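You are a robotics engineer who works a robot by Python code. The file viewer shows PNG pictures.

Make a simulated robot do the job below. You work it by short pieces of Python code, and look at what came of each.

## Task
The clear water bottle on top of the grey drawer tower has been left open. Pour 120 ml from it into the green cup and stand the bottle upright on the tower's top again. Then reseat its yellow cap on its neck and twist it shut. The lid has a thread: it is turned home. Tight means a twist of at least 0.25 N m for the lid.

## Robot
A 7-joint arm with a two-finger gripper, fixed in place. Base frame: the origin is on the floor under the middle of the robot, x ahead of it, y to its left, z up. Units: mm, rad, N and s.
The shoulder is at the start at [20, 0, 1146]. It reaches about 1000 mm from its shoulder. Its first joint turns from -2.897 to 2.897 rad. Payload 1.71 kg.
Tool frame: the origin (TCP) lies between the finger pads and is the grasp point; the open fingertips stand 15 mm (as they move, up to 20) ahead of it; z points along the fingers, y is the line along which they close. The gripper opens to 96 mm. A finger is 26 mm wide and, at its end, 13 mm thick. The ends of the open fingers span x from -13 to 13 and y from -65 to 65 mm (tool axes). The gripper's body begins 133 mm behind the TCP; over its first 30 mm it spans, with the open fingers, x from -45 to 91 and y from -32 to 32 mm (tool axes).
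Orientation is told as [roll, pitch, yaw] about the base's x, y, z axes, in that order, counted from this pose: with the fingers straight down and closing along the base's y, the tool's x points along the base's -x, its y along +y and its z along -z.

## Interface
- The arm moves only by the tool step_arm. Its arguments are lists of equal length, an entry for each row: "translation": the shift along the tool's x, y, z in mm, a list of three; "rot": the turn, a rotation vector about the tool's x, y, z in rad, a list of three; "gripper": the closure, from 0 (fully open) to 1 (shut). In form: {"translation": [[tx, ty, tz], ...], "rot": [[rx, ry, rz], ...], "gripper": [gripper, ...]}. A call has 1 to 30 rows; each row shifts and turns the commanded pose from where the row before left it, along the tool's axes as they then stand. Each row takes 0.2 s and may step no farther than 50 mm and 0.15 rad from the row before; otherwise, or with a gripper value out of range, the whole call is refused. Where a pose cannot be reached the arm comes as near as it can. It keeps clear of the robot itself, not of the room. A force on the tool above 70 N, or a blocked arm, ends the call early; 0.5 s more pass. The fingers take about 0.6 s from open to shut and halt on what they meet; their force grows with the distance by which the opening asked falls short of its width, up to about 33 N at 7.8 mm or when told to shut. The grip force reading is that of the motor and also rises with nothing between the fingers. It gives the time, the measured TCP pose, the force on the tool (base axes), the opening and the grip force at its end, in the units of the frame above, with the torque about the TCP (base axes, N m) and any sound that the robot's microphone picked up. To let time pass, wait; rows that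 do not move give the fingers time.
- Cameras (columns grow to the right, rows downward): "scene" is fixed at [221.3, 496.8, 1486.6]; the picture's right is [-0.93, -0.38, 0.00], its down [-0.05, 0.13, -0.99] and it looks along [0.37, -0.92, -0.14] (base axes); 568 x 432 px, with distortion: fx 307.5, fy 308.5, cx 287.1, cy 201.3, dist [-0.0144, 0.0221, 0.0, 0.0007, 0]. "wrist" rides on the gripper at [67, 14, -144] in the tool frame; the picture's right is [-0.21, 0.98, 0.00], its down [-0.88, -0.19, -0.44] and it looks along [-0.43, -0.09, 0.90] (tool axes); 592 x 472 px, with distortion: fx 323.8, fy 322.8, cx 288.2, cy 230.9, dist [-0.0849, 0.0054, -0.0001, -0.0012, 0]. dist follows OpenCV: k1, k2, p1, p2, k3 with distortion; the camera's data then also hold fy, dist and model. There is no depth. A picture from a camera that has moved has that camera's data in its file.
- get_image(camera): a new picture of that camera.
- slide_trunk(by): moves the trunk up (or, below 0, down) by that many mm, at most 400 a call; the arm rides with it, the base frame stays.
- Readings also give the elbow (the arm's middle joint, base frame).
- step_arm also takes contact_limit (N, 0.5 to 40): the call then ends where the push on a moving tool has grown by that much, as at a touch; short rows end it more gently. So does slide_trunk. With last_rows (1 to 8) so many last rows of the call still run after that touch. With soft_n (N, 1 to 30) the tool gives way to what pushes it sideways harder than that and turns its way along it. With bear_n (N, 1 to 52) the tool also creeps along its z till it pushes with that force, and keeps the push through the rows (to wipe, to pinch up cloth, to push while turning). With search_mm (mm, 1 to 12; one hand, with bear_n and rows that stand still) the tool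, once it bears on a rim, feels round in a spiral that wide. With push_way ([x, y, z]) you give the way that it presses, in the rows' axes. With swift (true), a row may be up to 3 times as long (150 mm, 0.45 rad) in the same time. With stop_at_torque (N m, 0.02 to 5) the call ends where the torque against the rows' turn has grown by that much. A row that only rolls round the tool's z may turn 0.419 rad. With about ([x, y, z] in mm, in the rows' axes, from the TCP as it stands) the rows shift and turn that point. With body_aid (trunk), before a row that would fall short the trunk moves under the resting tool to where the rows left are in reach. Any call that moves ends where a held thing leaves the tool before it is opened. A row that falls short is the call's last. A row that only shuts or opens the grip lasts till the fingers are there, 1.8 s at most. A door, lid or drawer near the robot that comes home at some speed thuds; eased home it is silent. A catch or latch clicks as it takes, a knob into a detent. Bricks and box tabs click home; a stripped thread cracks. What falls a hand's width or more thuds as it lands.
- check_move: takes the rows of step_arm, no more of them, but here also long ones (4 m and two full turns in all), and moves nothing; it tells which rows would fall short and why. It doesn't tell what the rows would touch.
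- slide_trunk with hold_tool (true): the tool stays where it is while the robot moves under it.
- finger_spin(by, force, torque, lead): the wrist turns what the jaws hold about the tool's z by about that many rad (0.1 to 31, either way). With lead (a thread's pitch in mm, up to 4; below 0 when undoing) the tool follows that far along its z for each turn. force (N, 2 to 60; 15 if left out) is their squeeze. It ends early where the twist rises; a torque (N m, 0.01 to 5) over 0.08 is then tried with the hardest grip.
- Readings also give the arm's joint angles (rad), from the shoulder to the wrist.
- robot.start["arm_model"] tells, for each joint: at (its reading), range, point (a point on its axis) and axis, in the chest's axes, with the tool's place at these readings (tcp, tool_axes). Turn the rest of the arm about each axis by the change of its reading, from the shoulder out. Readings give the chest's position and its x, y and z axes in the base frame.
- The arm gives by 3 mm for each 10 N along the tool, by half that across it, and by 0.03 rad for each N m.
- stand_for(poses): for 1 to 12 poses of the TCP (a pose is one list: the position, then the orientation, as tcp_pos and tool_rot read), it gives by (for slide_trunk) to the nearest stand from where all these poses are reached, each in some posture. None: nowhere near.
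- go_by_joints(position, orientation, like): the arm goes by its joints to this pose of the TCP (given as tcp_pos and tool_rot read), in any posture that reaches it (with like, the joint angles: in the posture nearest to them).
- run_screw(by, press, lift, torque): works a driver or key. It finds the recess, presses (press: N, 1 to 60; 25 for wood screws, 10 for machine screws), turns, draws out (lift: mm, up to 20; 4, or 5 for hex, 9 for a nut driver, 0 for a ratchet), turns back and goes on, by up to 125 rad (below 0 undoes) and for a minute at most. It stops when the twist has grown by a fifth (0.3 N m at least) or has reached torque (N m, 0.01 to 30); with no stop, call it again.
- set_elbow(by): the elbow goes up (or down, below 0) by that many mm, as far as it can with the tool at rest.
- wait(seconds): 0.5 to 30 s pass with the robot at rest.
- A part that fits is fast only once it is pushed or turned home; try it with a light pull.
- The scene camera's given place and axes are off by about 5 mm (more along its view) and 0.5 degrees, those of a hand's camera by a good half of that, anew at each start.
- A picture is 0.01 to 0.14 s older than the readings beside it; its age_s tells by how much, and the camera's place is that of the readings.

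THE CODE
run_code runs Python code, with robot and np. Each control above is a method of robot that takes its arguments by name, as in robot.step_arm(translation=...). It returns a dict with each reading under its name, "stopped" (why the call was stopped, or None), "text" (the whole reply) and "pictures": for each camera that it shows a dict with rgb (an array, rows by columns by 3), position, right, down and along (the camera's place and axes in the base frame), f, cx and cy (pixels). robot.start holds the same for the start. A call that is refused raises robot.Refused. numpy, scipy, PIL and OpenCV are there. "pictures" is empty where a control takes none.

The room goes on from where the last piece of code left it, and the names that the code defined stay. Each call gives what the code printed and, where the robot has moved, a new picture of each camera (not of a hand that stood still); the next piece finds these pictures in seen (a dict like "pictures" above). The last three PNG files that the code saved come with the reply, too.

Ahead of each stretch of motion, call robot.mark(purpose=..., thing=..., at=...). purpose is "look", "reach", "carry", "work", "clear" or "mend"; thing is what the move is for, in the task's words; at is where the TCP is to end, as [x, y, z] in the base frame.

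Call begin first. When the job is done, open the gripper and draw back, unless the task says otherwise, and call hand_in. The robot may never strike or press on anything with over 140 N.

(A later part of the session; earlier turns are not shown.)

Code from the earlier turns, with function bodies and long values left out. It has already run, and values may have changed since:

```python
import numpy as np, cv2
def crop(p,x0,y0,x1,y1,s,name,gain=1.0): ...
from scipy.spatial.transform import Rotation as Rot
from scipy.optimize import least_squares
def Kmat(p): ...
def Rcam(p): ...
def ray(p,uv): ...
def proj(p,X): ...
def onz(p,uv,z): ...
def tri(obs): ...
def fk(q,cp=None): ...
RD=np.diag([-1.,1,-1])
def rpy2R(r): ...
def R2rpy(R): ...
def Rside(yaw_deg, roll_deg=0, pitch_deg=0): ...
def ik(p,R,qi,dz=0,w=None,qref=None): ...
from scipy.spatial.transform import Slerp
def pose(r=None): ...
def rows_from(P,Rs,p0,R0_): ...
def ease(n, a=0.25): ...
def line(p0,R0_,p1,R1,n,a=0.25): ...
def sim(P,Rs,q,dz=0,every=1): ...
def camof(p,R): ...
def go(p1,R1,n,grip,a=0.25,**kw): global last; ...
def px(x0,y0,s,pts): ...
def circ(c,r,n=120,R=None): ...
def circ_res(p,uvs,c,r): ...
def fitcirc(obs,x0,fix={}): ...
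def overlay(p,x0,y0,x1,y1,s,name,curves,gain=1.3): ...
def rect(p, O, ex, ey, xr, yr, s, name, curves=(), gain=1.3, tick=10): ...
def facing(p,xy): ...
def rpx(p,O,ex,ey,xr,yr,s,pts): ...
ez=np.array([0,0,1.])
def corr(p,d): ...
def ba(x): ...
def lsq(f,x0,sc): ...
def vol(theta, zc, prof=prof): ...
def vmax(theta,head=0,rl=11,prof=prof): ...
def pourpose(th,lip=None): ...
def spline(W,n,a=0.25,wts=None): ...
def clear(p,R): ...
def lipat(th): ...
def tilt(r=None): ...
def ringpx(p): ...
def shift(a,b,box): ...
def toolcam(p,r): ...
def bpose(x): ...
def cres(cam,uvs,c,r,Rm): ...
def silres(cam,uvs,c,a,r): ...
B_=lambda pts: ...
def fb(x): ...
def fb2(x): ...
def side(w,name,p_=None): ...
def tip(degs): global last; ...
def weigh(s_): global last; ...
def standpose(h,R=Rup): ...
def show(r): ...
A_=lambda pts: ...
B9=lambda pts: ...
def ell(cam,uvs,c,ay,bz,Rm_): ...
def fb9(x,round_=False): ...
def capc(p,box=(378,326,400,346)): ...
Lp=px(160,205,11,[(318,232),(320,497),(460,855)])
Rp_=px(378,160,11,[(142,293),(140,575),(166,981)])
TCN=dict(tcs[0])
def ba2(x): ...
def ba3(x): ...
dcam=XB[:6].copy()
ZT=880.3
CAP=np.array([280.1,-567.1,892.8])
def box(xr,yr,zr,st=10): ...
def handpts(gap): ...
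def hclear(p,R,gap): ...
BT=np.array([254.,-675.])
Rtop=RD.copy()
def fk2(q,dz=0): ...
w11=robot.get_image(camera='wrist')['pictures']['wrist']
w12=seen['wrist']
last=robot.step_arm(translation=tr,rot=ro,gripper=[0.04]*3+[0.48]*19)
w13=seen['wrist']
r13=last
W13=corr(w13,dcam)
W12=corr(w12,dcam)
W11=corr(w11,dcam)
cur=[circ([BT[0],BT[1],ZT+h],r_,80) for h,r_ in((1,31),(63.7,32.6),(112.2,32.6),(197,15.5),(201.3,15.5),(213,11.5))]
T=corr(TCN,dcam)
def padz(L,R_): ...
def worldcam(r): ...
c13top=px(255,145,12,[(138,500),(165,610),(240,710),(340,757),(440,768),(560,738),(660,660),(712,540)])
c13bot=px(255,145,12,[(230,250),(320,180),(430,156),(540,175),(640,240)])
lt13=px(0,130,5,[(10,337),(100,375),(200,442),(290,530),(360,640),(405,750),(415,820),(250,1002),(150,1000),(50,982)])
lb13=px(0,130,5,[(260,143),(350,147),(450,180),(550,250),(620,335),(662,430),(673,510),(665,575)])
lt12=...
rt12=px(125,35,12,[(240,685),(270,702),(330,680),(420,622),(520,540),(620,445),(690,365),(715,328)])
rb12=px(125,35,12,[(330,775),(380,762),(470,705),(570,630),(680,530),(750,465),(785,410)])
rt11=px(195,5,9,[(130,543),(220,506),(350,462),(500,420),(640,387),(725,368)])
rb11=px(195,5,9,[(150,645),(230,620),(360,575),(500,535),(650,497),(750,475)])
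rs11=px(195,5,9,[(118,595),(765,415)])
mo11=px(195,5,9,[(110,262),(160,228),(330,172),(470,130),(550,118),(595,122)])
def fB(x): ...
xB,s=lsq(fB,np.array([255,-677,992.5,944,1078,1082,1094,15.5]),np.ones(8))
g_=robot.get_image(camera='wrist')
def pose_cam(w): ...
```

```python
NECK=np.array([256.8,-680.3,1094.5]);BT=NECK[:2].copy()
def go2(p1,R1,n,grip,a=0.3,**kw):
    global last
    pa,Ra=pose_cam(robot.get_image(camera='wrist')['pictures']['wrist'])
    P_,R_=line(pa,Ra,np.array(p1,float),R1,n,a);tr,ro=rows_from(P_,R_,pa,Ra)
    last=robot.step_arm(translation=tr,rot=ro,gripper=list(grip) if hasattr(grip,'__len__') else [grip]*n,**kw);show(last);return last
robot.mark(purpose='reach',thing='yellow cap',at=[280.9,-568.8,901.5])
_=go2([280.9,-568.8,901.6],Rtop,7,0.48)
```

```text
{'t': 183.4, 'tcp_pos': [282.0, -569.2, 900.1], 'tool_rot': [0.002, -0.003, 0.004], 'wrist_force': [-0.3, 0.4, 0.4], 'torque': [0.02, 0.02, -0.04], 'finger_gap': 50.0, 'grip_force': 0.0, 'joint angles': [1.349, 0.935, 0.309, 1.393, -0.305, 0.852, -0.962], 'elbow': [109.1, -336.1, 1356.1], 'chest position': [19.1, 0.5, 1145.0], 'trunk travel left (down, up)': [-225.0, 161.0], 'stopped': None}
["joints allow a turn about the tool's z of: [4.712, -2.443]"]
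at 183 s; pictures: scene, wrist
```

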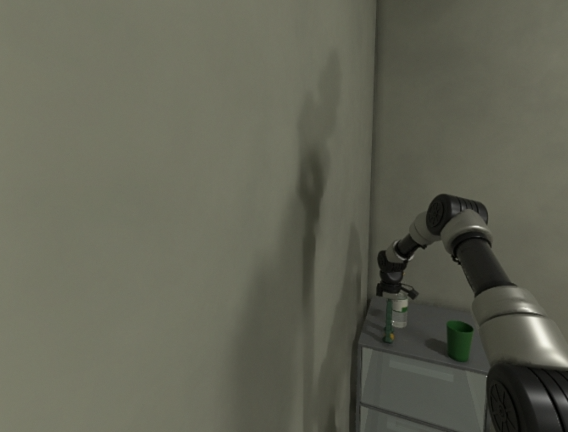

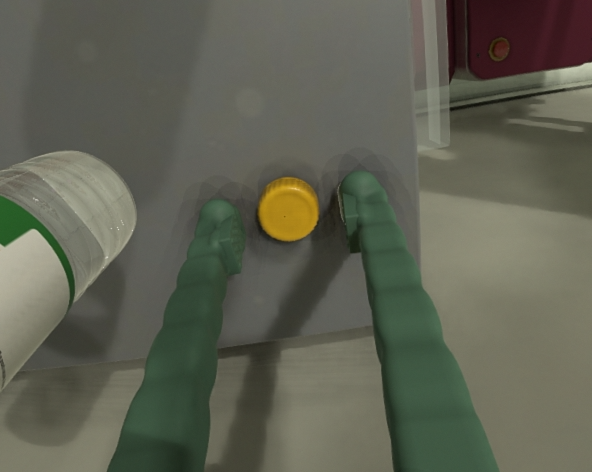

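```python
w14=seen['wrist'];r14=last;print(pose_cam(w14)[0],R2rpy(pose_cam(w14)[1]))
def capedge(w,c,rad=45,thr=0.5):
    im=cv2.GaussianBlur(w['rgb'].astype(np.float32),(0,0),0.5);m=im[...,0]-im[...,2]
    out=[]
    for t in np.radians(np.arange(0,360,10)):
        rs_=np.arange(0,rad,0.1);u=c[0]+rs_*np.cos(t);v=c[1]+rs_*np.sin(t)
        val=cv2.remap(m,u[None].astype(np.float32),v[None].astype(np.float32),cv2.INTER_LINEAR)[0]
        k=np.argmax(val<25)
        if k==0: continue
        lvl=(val[max(k-30,0)]+val[min(k+20,len(val)-1)])/2;k=np.where(val[:k+10]>lvl)[0][-1];out.append((u[k],v[k]))
    return np.array(out)
def hullres(cam,uvs,c,r_,h,Rm_=np.eye(3),bev=1.2):
    ax=Rm_[:,2]
    X=np.vstack([circ(c,r_-bev,90,Rm_),circ(c+ax*bev*0.3,r_-bev*0.3,90,Rm_),circ(c+ax*bev,r_,90,Rm_),circ(c+ax*h,r_,90,Rm_)])
    H=cv2.convexHull(proj(cam,X).astype(np.float32))
    return np.array([-cv2.pointPolygonTest(H,(float(u),float(v)),True) for u,v in uvs])
def fitcap(w,c,x0,sel=None,r_=15.7):
    E=capedge(w,c)
    if sel is not None: E=E[sel(E)]
    x,s=lsq(lambda x:hullres(T,E,x[:3],r_,12.5),np.array(x0,float),np.ones(3)*3);return x,np.std(s.fun),E
for w,c,z in((w13,(290,184),58),(w14,(288,210),8)):
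    x,e,E=fitcap(w,c,[0,0,z]);P_,R_=pose_cam(w);print(x,e,P_+R_@x)
Tw=dict(T);Tw['rgb']=w14['rgb']
overlay(Tw,190,160,390,280,5,'a.png',[circ(x,14.5,60),circ(x+[0,0,12.5],15.7,60),np.array([[0,y,19] for y in range(-40,41,2)])],1.4)
```

```text
[ 282.238 -568.56   900.949] [ 0.003 -0.006  0.003]
[-1.497  0.292 60.223] 0.21009550685646242 [ 281.497 -568.867  890.91 ]
[ 1.335 -0.561  8.589] 0.3100433994681158 [ 280.956 -569.096  892.35 ]
at 183 s; pictures: a.png
```

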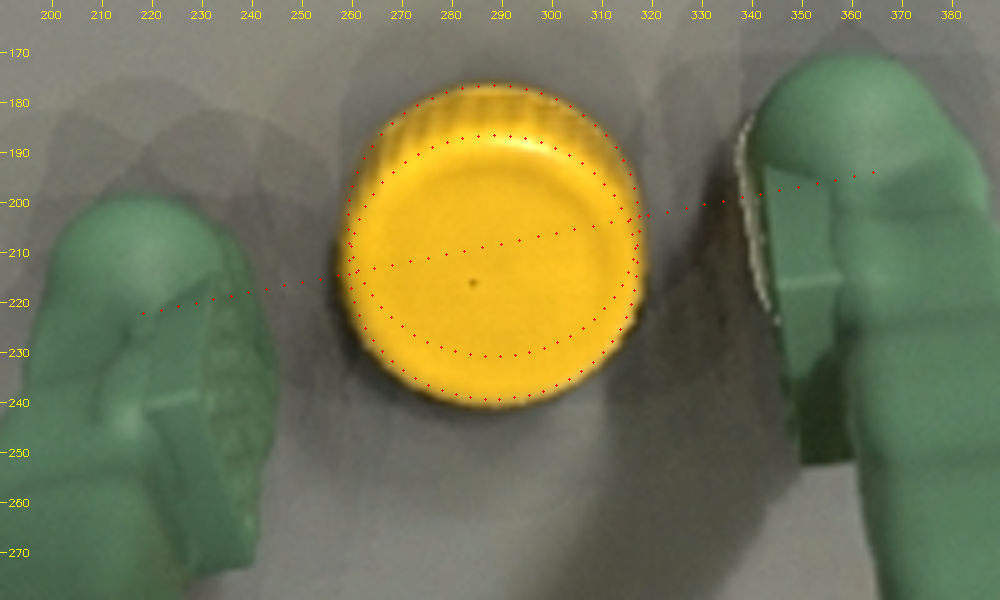

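```python
robot.mark(purpose='reach',thing='yellow cap',at=[281,-569,901])
last=robot.step_arm(translation=[[1.1,0,0],[0,0,0],[0,0,0],[0,0,0]],rot=[[0,0,0]]*4,gripper=[0.6,1,1,1]);show(last)
```

```text
{'t': 184.7, 'tcp_pos': [280.5, -569.5, 901.7], 'tool_rot': [-0.002, -0.003, 0.003], 'wrist_force': [-0.5, -0.1, 1.3], 'mean force': [-0.11, -0.41, 1.16], 'torque': [0.01, -0.05, 0.0], 'finger_gap': 31.4, 'grip_force': 32.9, 'joint angles': [1.347, 0.932, 0.305, 1.398, -0.307, 0.848, -0.96], 'elbow': [107.7, -334.3, 1354.9], 'chest position': [18.9, 0.7, 1145.0], 'trunk travel left (down, up)': [-225.0, 161.0], 'stopped': None}
["joints allow a turn about the tool's z of: [4.712, -2.443]"]
at 185 s; pictures: scene, wrist
```

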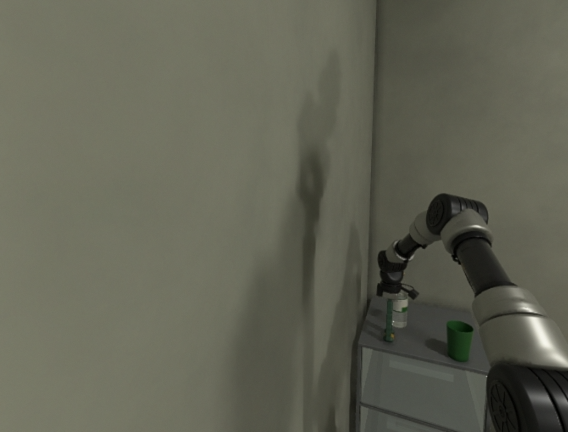

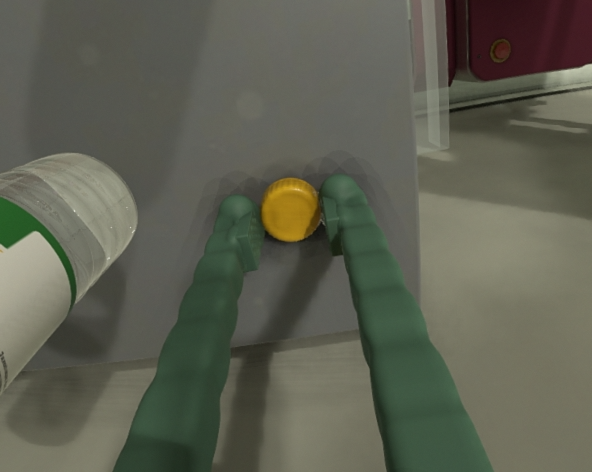

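```python
w15=seen['wrist'];r15=last
x15,e,E=fitcap(w15,(290,210),[0,0,8],sel=lambda E:np.abs(E[:,0]-291)<24);print(x15,e)
q=np.array(last['joint angles'])
def Rtopyaw(a): return RD@Rot.from_rotvec([0,0,a]).as_matrix()
for dz in(130,155):
  for a_ in(-1.2,-1.5,-1.8):
    qq=q.copy()
    P_,R_=line(np.array([281,-569,901.5+dz]),RD,np.array([256.8,-680.3,1150]),Rtopyaw(a_),8)
    for p_,r_ in zip(P_,R_): qq,e=ik(p_,r_,qq,dz)
    q2,e2=ik(np.array([256.8,-680.3,1105]),Rtopyaw(a_),qq,dz)
    print(dz,a_,qq,round(e,1),q2,fk2(q2,dz)[2][3])
print(robot.stand_for(poses=[[256.8,-680.3,1150,0,0,1.5],[256.8,-680.3,1105,0,0,1.5],[256.8,-680.3,1105,0,0,-1.5]])['text'])
```

```text
[0.955 0.43  8.229] 0.1531926078795007
130 -1.2 [ 1.429  1.126  0.567  0.658 -0.496  1.438 -2.294] 0.0 [ 1.443  1.157  0.559  0.734 -0.506  1.34  -2.273] [ 112.647 -376.059 1406.363]
130 -1.5 [ 1.443  1.135  0.623  0.657 -0.546  1.447 -2.578] 0.0 [ 1.458  1.166  0.614  0.734 -0.558  1.35  -2.555] [ 108.661 -377.644 1403.89 ]
130 -1.8 [ 1.456  1.144  0.676  0.657 -0.596  1.457 -2.863] 0.0 [ 1.472  1.176  0.667  0.734 -0.608  1.361 -2.838] [ 104.903 -379.176 1401.268]
155 -1.2 [ 1.44   1.141  0.567  0.707 -0.504  1.381 -2.28 ] 0.0 [ 1.448  1.18   0.557  0.761 -0.517  1.293 -2.263] [ 111.308 -379.444 1422.221]
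155 -1.5 [ 1.455  1.15   0.623  0.706 -0.556  1.391 -2.563] 0.0 [ 1.464  1.19   0.612  0.761 -0.57   1.304 -2.545] [ 107.051 -381.037 1419.58 ]
155 -1.8 [ 1.469  1.16   0.677  0.706 -0.606  1.402 -2.847] 0.0 [ 1.479  1.201  0.665  0.761 -0.621  1.316 -2.827] [ 103.042 -382.565 1416.782]
by: None
at 185 s; pictures: scene, wrist
```

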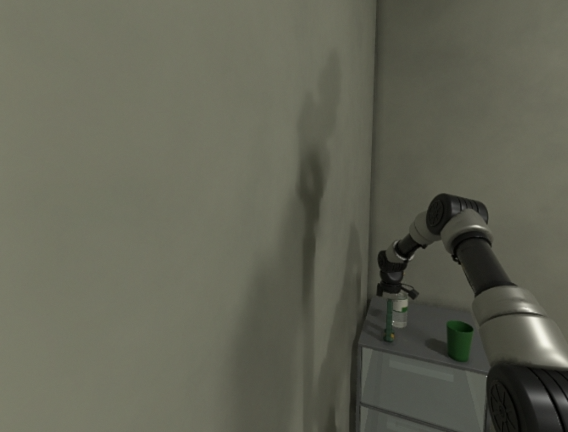

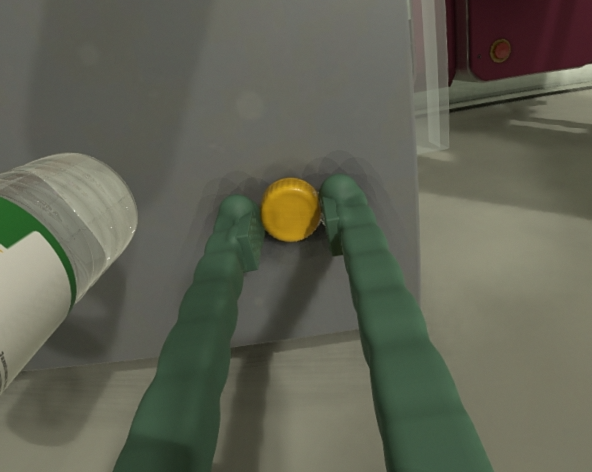

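```python
for ps in([256.8,-680.3,1150,0,0,1.5],[256.8,-680.3,1125,0,0,1.5],[256.8,-680.3,1105,0,0,1.5],[256.8,-680.3,1105,0,0,0],[256.8,-680.3,1105,0,0,-1.5],[250,-670,1105,0,0,0],[240,-650,1105,0,0,0],[240,-650,1150,0,0,0],[281,-569,902,0,0,0]):
    print(ps,robot.stand_for(poses=[ps])['text'])
pa,Ra=pose_cam(w15)
for dz in(155,):
  for z in(1150,1105):
    # same pose relative to the trunk as after raising it by dz
    P_=[np.array([281,-569,960.]),np.array([256.8,-680.3,z-dz])];R_=[Rtopyaw(-0.7),Rtopyaw(-1.6)]
    tr,ro=rows_from(P_,R_,pa,Ra);print(z,robot.check_move(translation=tr,rot=ro,gripper=[1,1])['text'])
    tr2=tr+[[0,0,0]]*2;ro2=ro+[[0,0,2.7]]*2;print(z,'turn',robot.check_move(translation=tr2,rot=ro2,gripper=[1]*4)['text'])
```

```text
[256.8, -680.3, 1150, 0, 0, 1.5] by: None
[256.8, -680.3, 1125, 0, 0, 1.5] by: None
[256.8, -680.3, 1105, 0, 0, 1.5] by: None
[256.8, -680.3, 1105, 0, 0, 0] by: None
[256.8, -680.3, 1105, 0, 0, -1.5] by: None
[250, -670, 1105, 0, 0, 0] by: None
[240, -650, 1105, 0, 0, 0] by: 100.0
[240, -650, 1150, 0, 0, 0] by: 100.0
[281, -569, 902, 0, 0, 0] by: 0.0
1150 every row is in reach
1150 turn every row is in reach
1105 every row is in reach
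1105 turn every row is in reach
at 185 s; pictures: scene, wrist
```

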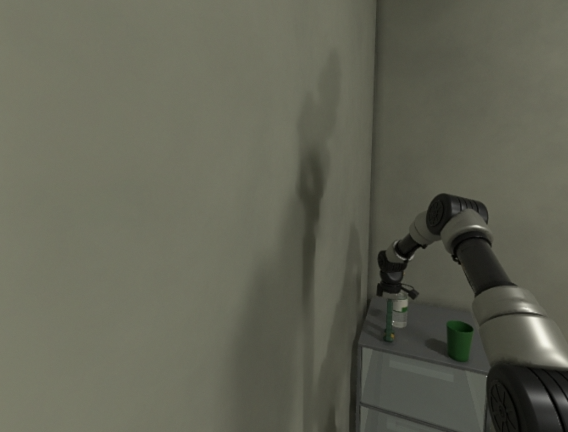

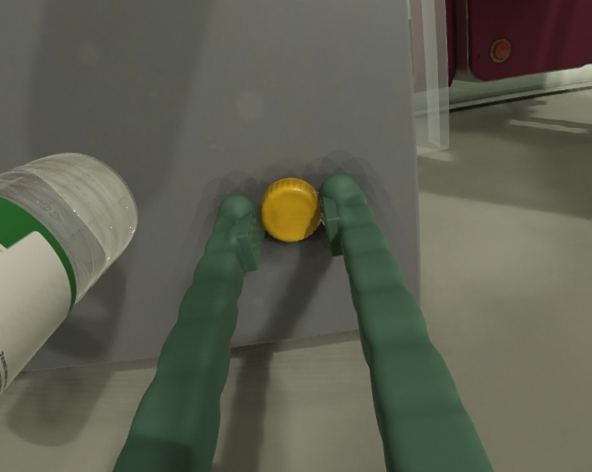

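```python
CT=np.array([0.9,0.3,8.3+12.5])   # middle of the cap's lower rim in the tool frame
A0=-1.6;Rh=Rtopyaw(A0)
hov=NECK+[0,0,32]-Rh@CT
robot.mark(purpose='carry',thing='yellow cap',at=(NECK-Rh@CT-[0,0,8]).tolist())
last=robot.slide_trunk(by=150);show(last)
assert last['finger_gap']>28 and not last['stopped']
pa,Ra=pose_cam(robot.get_image(camera='wrist')['pictures']['wrist'])
W=[[*pa,0],[277,-587,1115,0.3],[266,-636,1150,0.7],[*hov,1]]
Q=spline(W,17,0.25,[1,1,1,100])
sl=Slerp([0,1],Rot.from_matrix([Ra,Rh]))
Pc=[q_[:3] for q_ in Q];Rc=[sl(min(1,max(0,q_[3]))).as_matrix() for q_ in Q]
print([hclear(p_,R_,31)['bottle'] for p_,R_ in zip(Pc,Rc)])
tr,ro=rows_from(Pc,Rc,pa,Ra);print(max(np.linalg.norm(ro,axis=1)))
c_=robot.check_move(translation=tr,rot=ro,gripper=[1]*len(tr))['text'];print(c_)
assert c_=='every row is in reach' and min(hclear(p_,R_,31)['bottle'] for p_,R_ in zip(Pc,Rc))>20
last=robot.step_arm(translation=tr,rot=ro,gripper=[1]*len(tr));show(last)
```

```text
{'t': 187.1, 'tcp_pos': [281.1, -569.4, 1050.4], 'tool_rot': [-0.002, -0.001, 0.003], 'wrist_force': [-0.1, 0.9, -0.5], 'torque': [0.01, 0.03, -0.01], 'finger_gap': 31.4, 'grip_force': 32.6, 'joint angles': [1.363, 0.939, 0.323, 1.401, -0.328, 0.846, -0.949], 'elbow': [105.1, -333.7, 1505.3], 'chest position': [22.1, 0.5, 1296.2], 'trunk travel left (down, up)': [-375.0, 11.0], 'stopped': None}
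[]
[54, 55, 56, 57, 54, 50, 46, 44, 42, 43, 42, 40, 38, 37, 36, 36, 35]
0.13159299400470562
every row is in reach
{'t': 191.6, 'tcp_pos': [256.0, -679.4, 1149.3], 'tool_rot': [-0.001, 0.0, 1.593], 'wrist_force': [0.3, -0.2, -0.4], 'torque': [-0.07, -0.03, -0.01], 'finger_gap': 31.4, 'grip_force': 32.8, 'joint angles': [1.459, 1.148, 0.644, 0.703, -0.571, 1.403, -2.653], 'elbow': [87.3, -375.3, 1431.7], 'chest position': [22.0, 0.7, 1295.8], 'trunk travel left (down, up)': [-375.0, 11.0], 'stopped': None}
["joints allow a turn about the tool's z of: [5.934, -0.349]"]
at 192 s; pictures: scene, wrist
```

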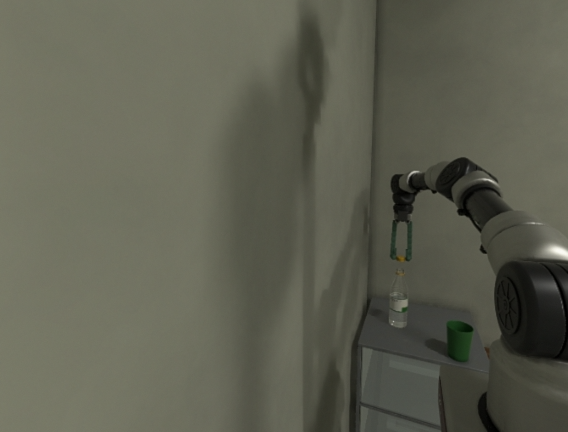

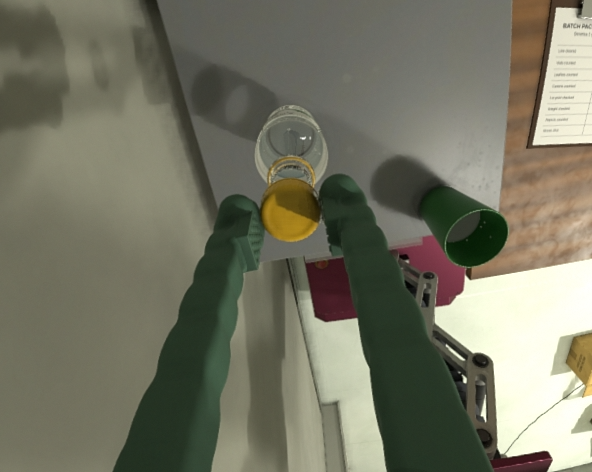

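```python
w16=seen['wrist'];r16=last;s16=seen['scene']
P16,R16=pose_cam(w16);print(P16,R2rpy(R16))
x16,e,E=fitcap(w16,(290,210),[0,0,8],sel=lambda E:(np.abs(E[:,0]-291)<24)&((E[:,1]>200)|(np.abs(E[:,0]-289)<15)));print(x16,e)
W16=corr(w16,dcam)
cur=[circ([NECK[0],NECK[1],z],r_,70) for z,r_ in((1094.5,12),(1083.2,15.6),(992.2,32.6))]
overlay(W16,245,100,340,250,8,'a.png',cur,1.3)
crop(w16,255,145,330,205,14,'b.png',1.4)
crop(s16,380,235,425,290,16,'c.png',1.6)
```

```text
[ 256.639 -679.203 1149.472] [-0.002 -0.004  1.595]
[0.82  0.382 8.311] 0.1419486681831945
at 192 s; pictures: a.png, b.png, c.png
```

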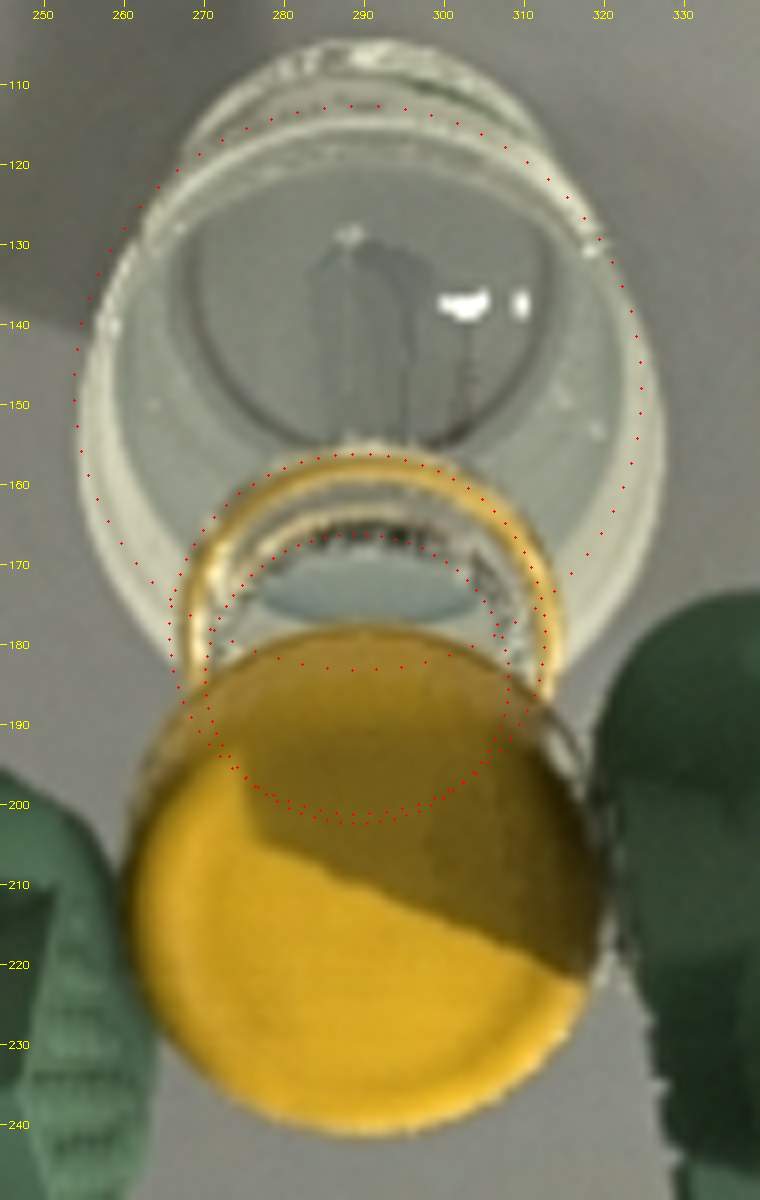

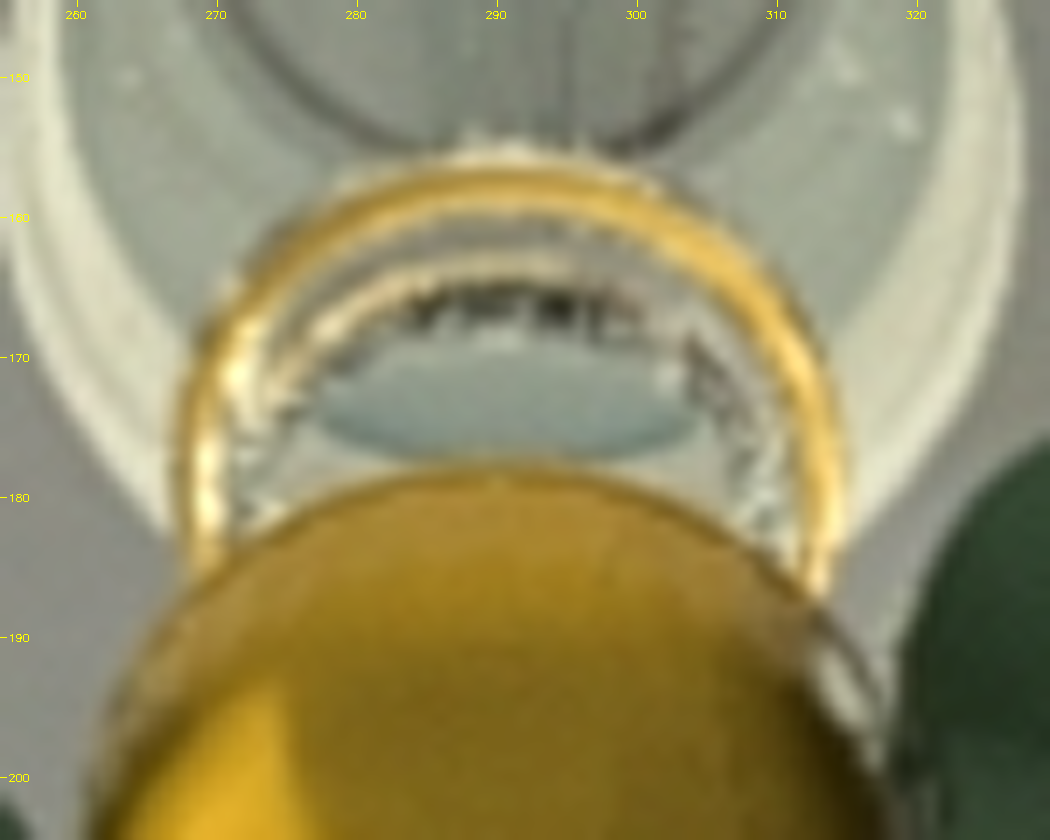

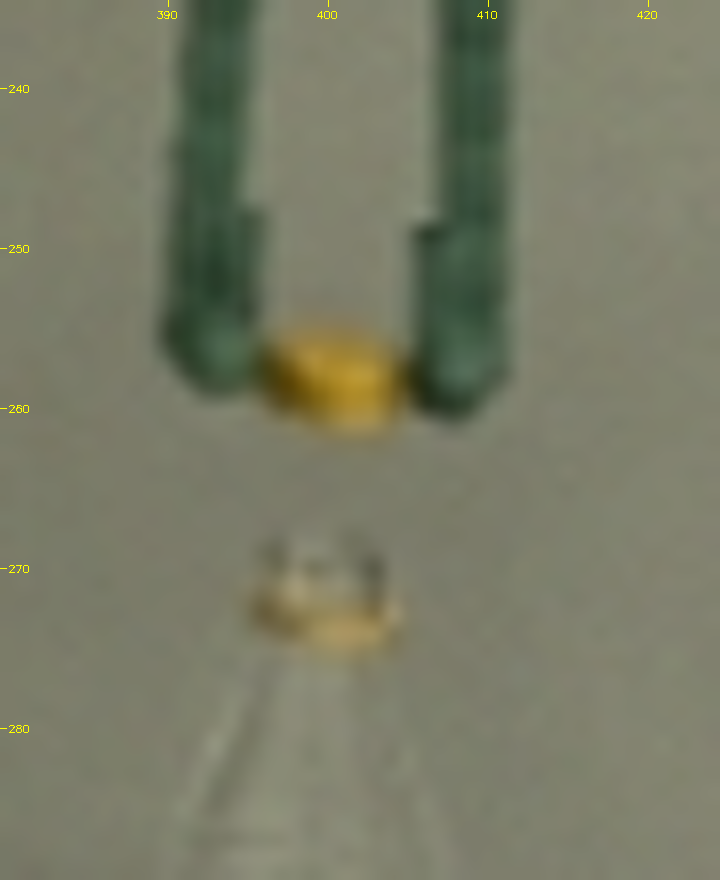

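```python
rg=px(255,145,14,[(178,530),(173,460),(185,370),(215,305),(270,245),(340,200),(420,173),(505,166),(600,176),(680,207),(760,272),(815,350),(845,450),(843,520)])
def fR(x): return hullres(W16,rg,np.array([x[0],x[1],1078.9]),x[2],4.3,bev=0.2)
xr,s=lsq(fR,np.array([256.8,-680.3,15.6]),np.ones(3)*3);print(xr,np.std(s.fun))
xr2,s=lsq(lambda x:fR([x[0],x[1],15.7]),np.array([256.8,-680.3]),np.ones(2)*3);print(xr2,np.std(s.fun))
capw=P16+R16@(x16+[0,0,12.5]);print('cap rim centre',capw)
bs=px(245,100,8,[(185,150),(230,85),(300,48),(365,38),(440,52),(510,95),(548,150)])
s=least_squares(lambda x:circ_res(W16,np.array(bs),[x[0],x[1],ZT+3],32),[256,-680],diff_step=1e-5);print('base',s.x)
```

```text
[ 256.038 -678.836   16.151] 0.37570567539701133
[ 255.958 -679.396] 0.4904157079662484
cap rim centre [ 256.316 -679.954 1128.658]
base [ 255.943 -678.495]
at 192 s; pictures: none, as the robot has not moved
```

```python
NK=np.array([256.0,-679.3]);CT=np.array([0.85,0.4,20.8])
Rh=Rtopyaw(-1.595)
sl=Slerp([0,1],Rot.from_matrix([R16,Rh]))
zs=[1124,1119,1114,1109,1104,1100,1097,1095,1093,1091,1089,1087,1085,1083];fs=[0.3,0.6,0.9]+[1]*11
Pd=[];Rd=[]
for z,f in zip(zs,fs):
    R_=sl(f).as_matrix();xy=capw[:2]+(NK-capw[:2])*f;Pd.append(np.r_[xy,z]-R_@CT);Rd.append(R_)
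tr,ro=rows_from(Pd,Rd,P16,R16)
robot.mark(purpose='carry',thing='yellow cap',at=(np.r_[NK,1088]-Rh@CT).tolist())
last=robot.step_arm(translation=tr,rot=ro,gripper=[1]*len(tr),contact_limit=3);show(last)
p,R=pose();print('cap rim',p+R@CT)
```

```text
{'t': 194.9, 'tcp_pos': [255.1, -678.6, 1107.3], 'tool_rot': [-0.001, 0.0, 1.593], 'wrist_force': [-1.3, -0.3, 1.2], 'torque': [-0.04, 0.02, -0.03], 'finger_gap': 31.4, 'grip_force': 32.3, 'joint angles': [1.473, 1.178, 0.628, 0.771, -0.578, 1.312, -2.634], 'elbow': [79.4, -382.6, 1422.6], 'chest position': [21.9, 0.8, 1295.8], 'trunk travel left (down, up)': [-375.0, 10.0], 'stopped': "stopped in row 14: the force on the tool changed by as much as was asked; the commanded pose now lies on the row's line, as far along as the tool got"}
["joints allow a turn about the tool's z of: [5.934, -0.349]", "stopped in row 14: the force on the tool changed by as much as was asked; the commanded pose now lies on the row's line, as far along as the tool got"]
cap rim [ 254.74  -679.458 1086.5  ]
at 195 s; pictures: scene, wrist
```

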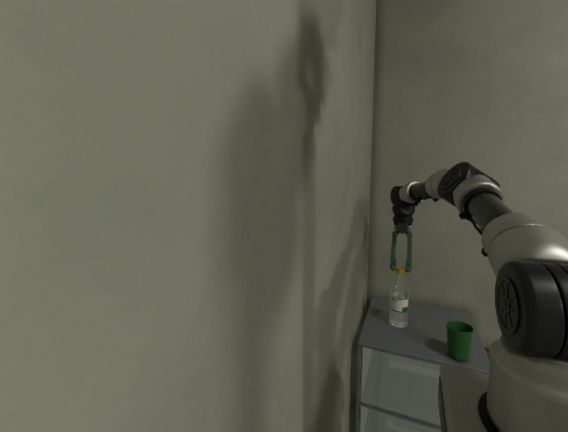

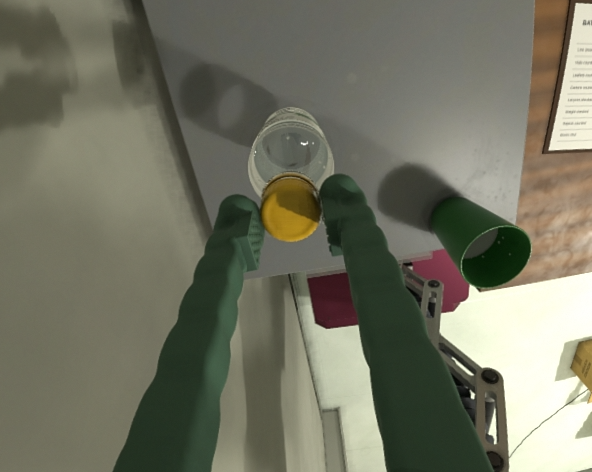

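```python
w17=seen['wrist'];r17=last;s17=seen['scene']
P17,R17=pose_cam(w17);print(P17,R2rpy(R17),P17+R17@CT)
x17,e,E=fitcap(w17,(290,210),[0,0,8],sel=lambda E:(np.abs(E[:,0]-291)<24)&((E[:,1]>200)));print(x17,e)
W17=corr(w17,dcam)
cur=[circ([NK[0],NK[1],z],r_,70) for z,r_ in((1078.9,15.7),(ZT+3,32))]+[circ(P17+R17@CT,15.7,70)]
overlay(W17,245,100,340,250,8,'a.png',cur,1.3)
crop(s17,380,245,425,335,11,'c.png',1.6)
```

```text
[ 256.4   -678.416 1107.56 ] [-0.    -0.002  1.593] [ 256.026 -679.226 1086.758]
[-8.067 -1.301 24.644] 0.30935447887302897
at 195 s; pictures: a.png, c.png
```

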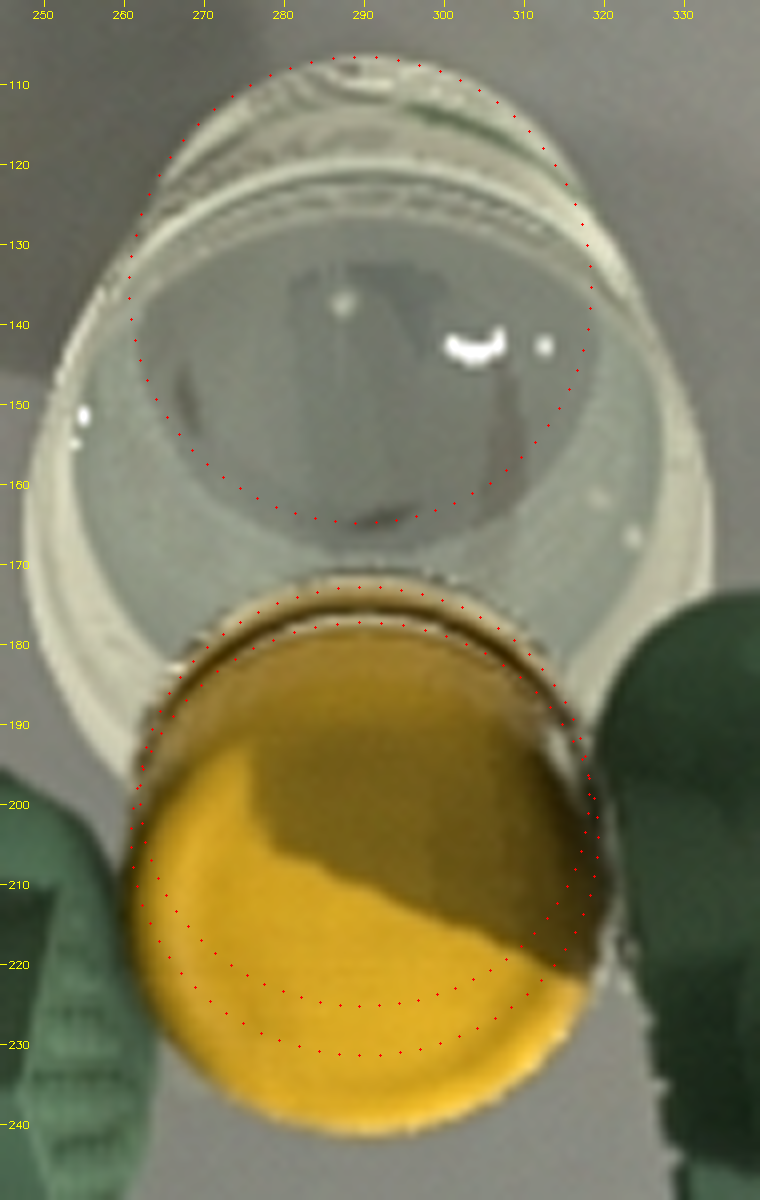

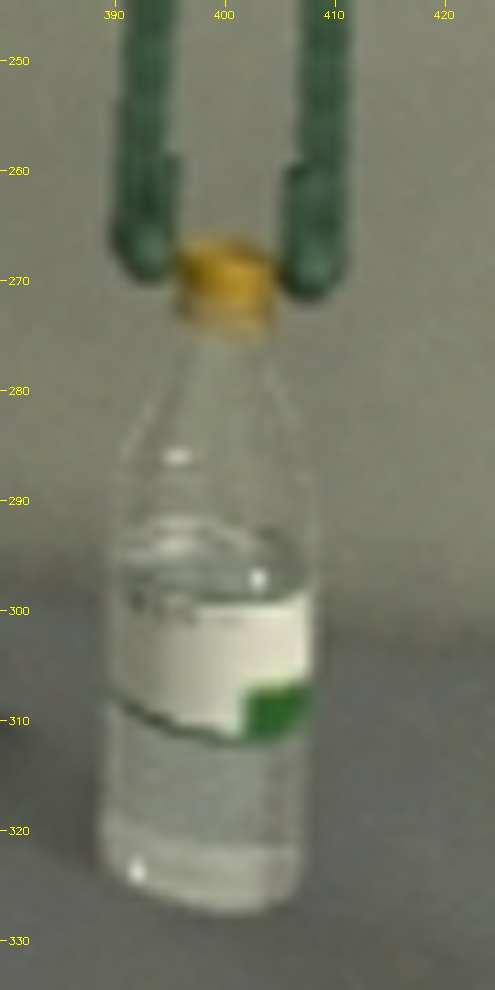

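```python
ABT=[0.8,0.35,0]
def turn(steps,bear,stop):
    global last
    n=len(steps)
    last=robot.step_arm(translation=[[0,0,0]]*n,rot=[[0,0,float(a_)] for a_ in steps],gripper=[1]*n,about=ABT,bear_n=bear,stop_at_torque=stop);show(last)
    p,R=pose();print('cap rim',p+R@CT,'yaw',R2rpy(R))
robot.mark(purpose='work',thing='twist the yellow cap shut',at=[256,-679,1104])
turn([0,0,0.06,0.12]+[0.148]*18+[0.1,0.05],16,0.2)
s_=robot.get_image(camera='scene')['pictures']['scene'];crop(s_,380,245,425,335,11,'c.png',1.6)
```

```text
{'t': 200.1, 'tcp_pos': [254.4, -681.7, 1105.2], 'tool_rot': [-0.003, -0.008, -1.393], 'wrist_force': [0.2, 0.5, 15.3], 'torque': [0.01, 0.17, 0.02], 'finger_gap': 31.4, 'grip_force': 32.4, 'joint angles': [1.297, 1.124, 0.087, 0.768, -0.07, 1.239, 0.155], 'elbow': [127.2, -364.7, 1434.5], 'chest position': [19.9, 1.9, 1296.1], 'trunk travel left (down, up)': [-375.0, 10.0], 'stopped': None}
["joints allow a turn about the tool's z of: [2.967, -3.491]"]
cap rim [ 254.611 -680.968 1084.393] yaw [-0.003 -0.008 -1.393]
at 200 s; pictures: scene, wrist, c.png
```

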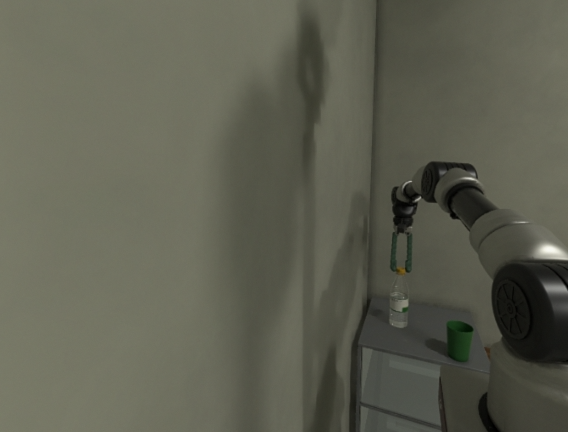

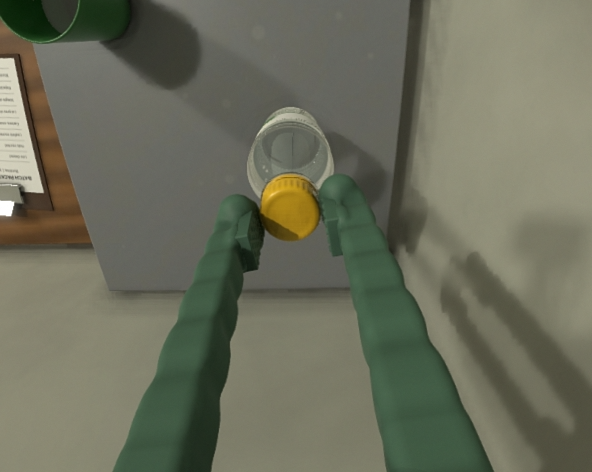

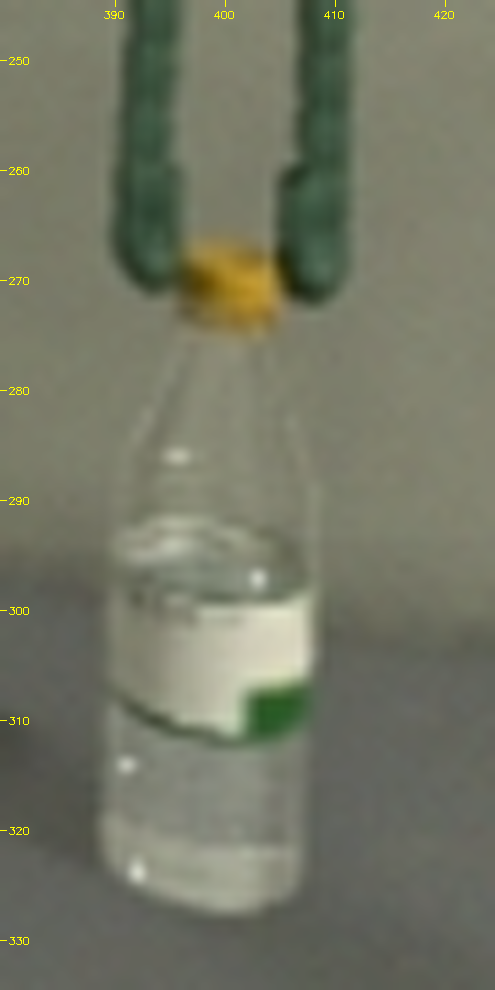

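```python
turn([0.06]+[0.12]*21+[0.06],16,0.2)
s_=robot.get_image(camera='scene')['pictures']['scene'];crop(s_,380,245,425,335,11,'c.png',1.6)
```

```text
{'t': 206.5, 'tcp_pos': [254.4, -678.7, 1106.0], 'tool_rot': [-0.001, 0.007, 2.253], 'wrist_force': [1.0, -0.3, 16.7], 'torque': [0.02, -0.05, 0.14], 'finger_gap': 31.4, 'grip_force': 32.8, 'joint angles': [1.134, 1.141, -0.391, 0.784, 0.391, 1.26, 2.604], 'elbow': [168.4, -351.3, 1430.1], 'chest position': [19.9, 2.0, 1296.1], 'trunk travel left (down, up)': [-375.0, 10.0], 'stopped': None}
["joints allow a turn about the tool's z of: [0.349, -6.109]"]
cap rim [ 254.733 -679.712 1085.206] yaw [-0.001  0.007  2.253]
at 206 s; pictures: scene, wrist, c.png
```

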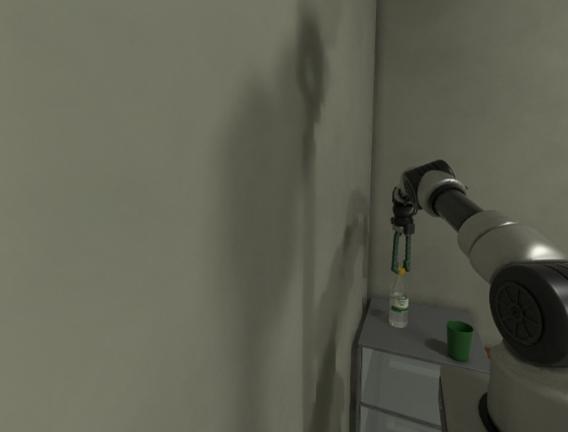

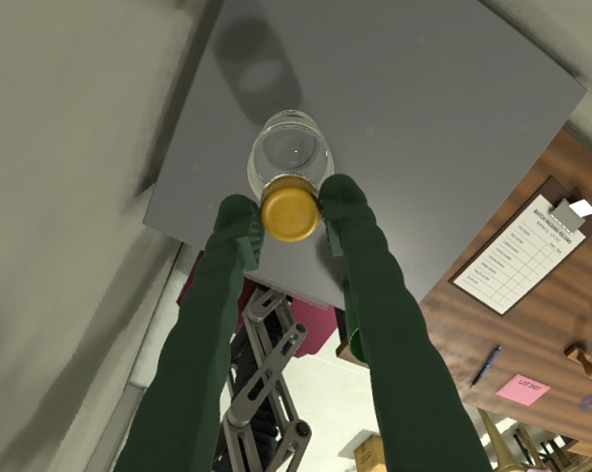

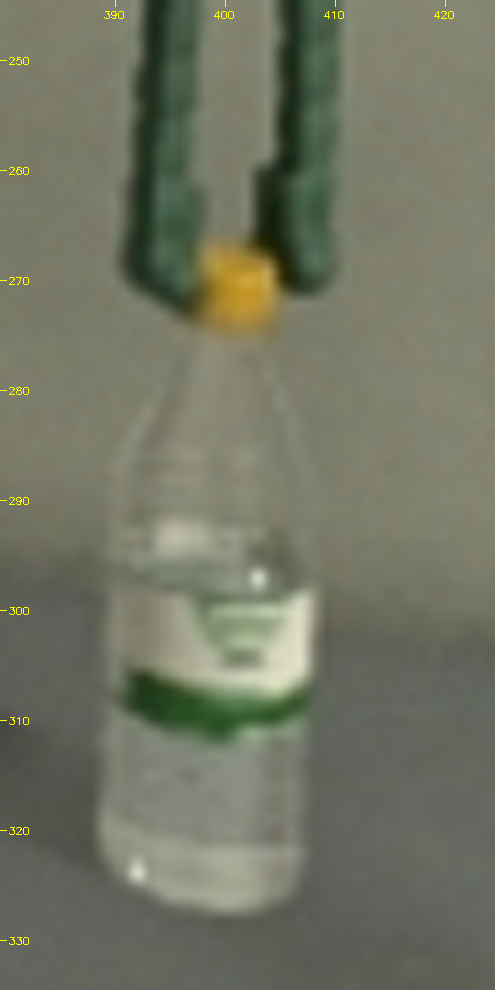

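```python
w18=seen['wrist'];r18=last
robot.mark(purpose='mend',thing='turn the bottle back, to tighten the yellow cap again',at=[256,-679,1106])
steps=[0,0,0,0,-0.05,-0.11]+[-0.148]*8+[-0.12,-0.07,-0.03]
n=len(steps);print(sum(steps))
last=robot.step_arm(translation=[[0,0,0]]*n,rot=[[0,0,float(a_)] for a_ in steps],gripper=[1]*n,about=ABT,bear_n=1.5);show(last)
p,R=pose();print('cap rim',p+R@CT,'yaw',R2rpy(R))
s_=robot.get_image(camera='scene')['pictures']['scene'];crop(s_,380,245,425,335,11,'c.png',1.6)
w_=robot.get_image(camera='wrist')['pictures']['wrist'];crop(w_,225,100,360,260,7,'a.png',1.3);print(pose_cam(w_)[0]+pose_cam(w_)[1]@CT)
```

```text
-1.564
{'t': 210.4, 'tcp_pos': [253.8, -680.8, 1105.2], 'tool_rot': [-0.002, 0.0, -2.475], 'wrist_force': [0.0, 1.6, 2.4], 'torque': [0.1, 0.01, -0.02], 'finger_gap': 31.4, 'grip_force': 32.5, 'joint angles': [1.218, 1.127, -0.145, 0.764, 0.154, 1.253, 1.143], 'elbow': [146.9, -362.9, 1433.3], 'chest position': [22.6, 0.5, 1295.4], 'trunk travel left (down, up)': [-375.0, 10.0], 'stopped': None}
["joints allow a turn about the tool's z of: [1.92, -4.538]"]
cap rim [ 254.69  -680.556 1084.399] yaw [-0.002  0.    -2.475]
[ 255.317 -679.597 1084.671]
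at 210 s; pictures: scene, wrist, c.png, a.png
```

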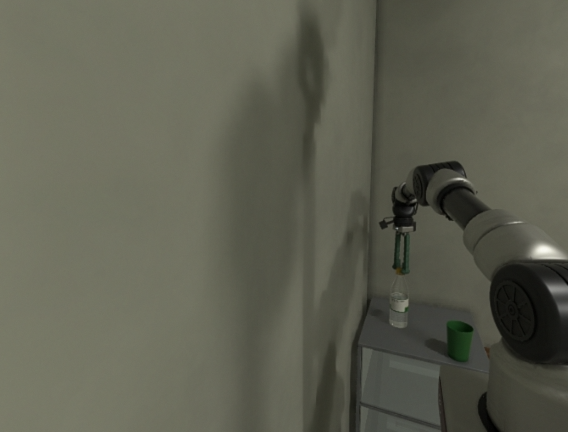

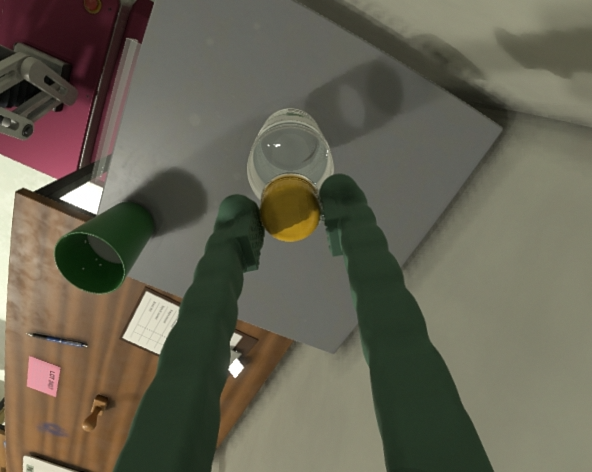

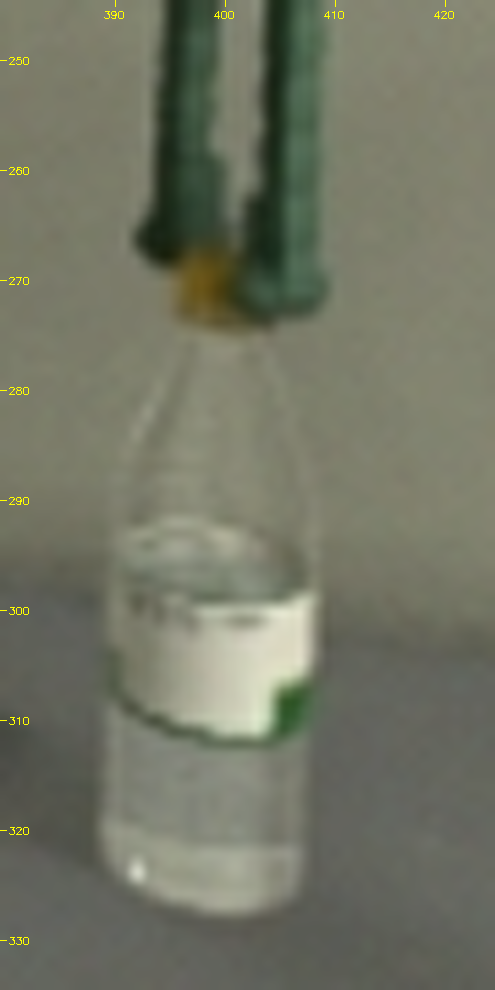

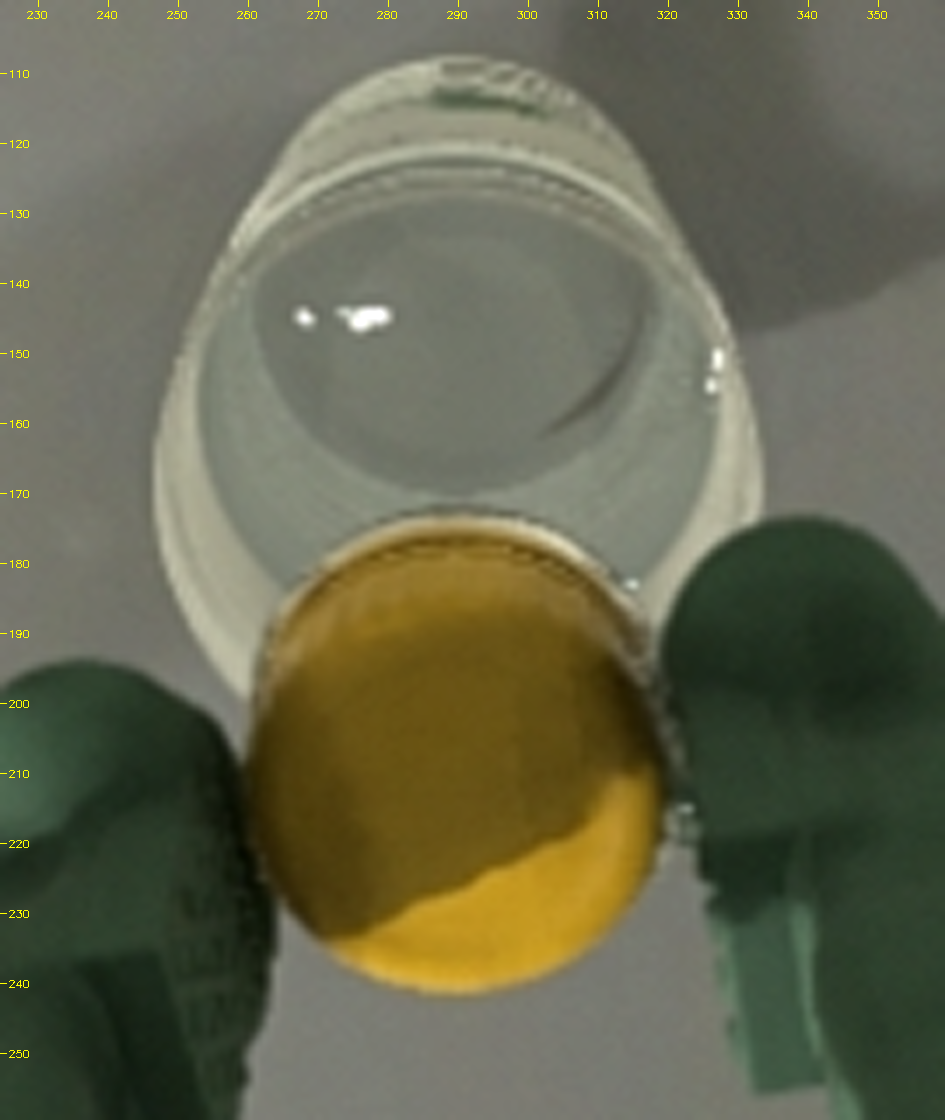

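```python
w19=w_
robot.mark(purpose='work',thing='twist the yellow cap shut',at=[256,-679,1105])
n=5
last=robot.step_arm(translation=[[0,0,0]]*n,rot=[[0,0,0]]*n,gripper=[1]*n,bear_n=30);show(last)
w_=robot.get_image(camera='wrist')['pictures']['wrist'];crop(w_,225,100,360,260,7,'a.png',1.3);print(pose_cam(w_)[0]+pose_cam(w_)[1]@CT,R2rpy(pose_cam(w_)[1]))
print('cap shift px',shift(w19,w_,(268,222,312,246)),'base shift px',shift(w19,w_,(265,100,318,130)))
```

```text
{'t': 211.7, 'tcp_pos': [253.7, -680.5, 1105.0], 'tool_rot': [0.004, -0.004, -2.475], 'wrist_force': [-0.9, 2.9, 30.4], 'mean force': [-0.61, 1.29, 21.4], 'torque': [0.31, 0.1, -0.02], 'finger_gap': 31.4, 'grip_force': 33.6, 'joint angles': [1.218, 1.134, -0.147, 0.756, 0.154, 1.251, 1.145], 'elbow': [146.3, -360.9, 1435.6], 'chest position': [21.0, 2.3, 1294.8], 'trunk travel left (down, up)': [-375.0, 10.0], 'stopped': None}
["joints allow a turn about the tool's z of: [1.92, -4.538]"]
[ 254.421 -679.99  1083.86 ] [ 0.007 -0.004 -2.475]
cap shift px [-0.552  0.022] base shift px [-0.994 -0.257]
at 212 s; pictures: scene, wrist, a.png
```

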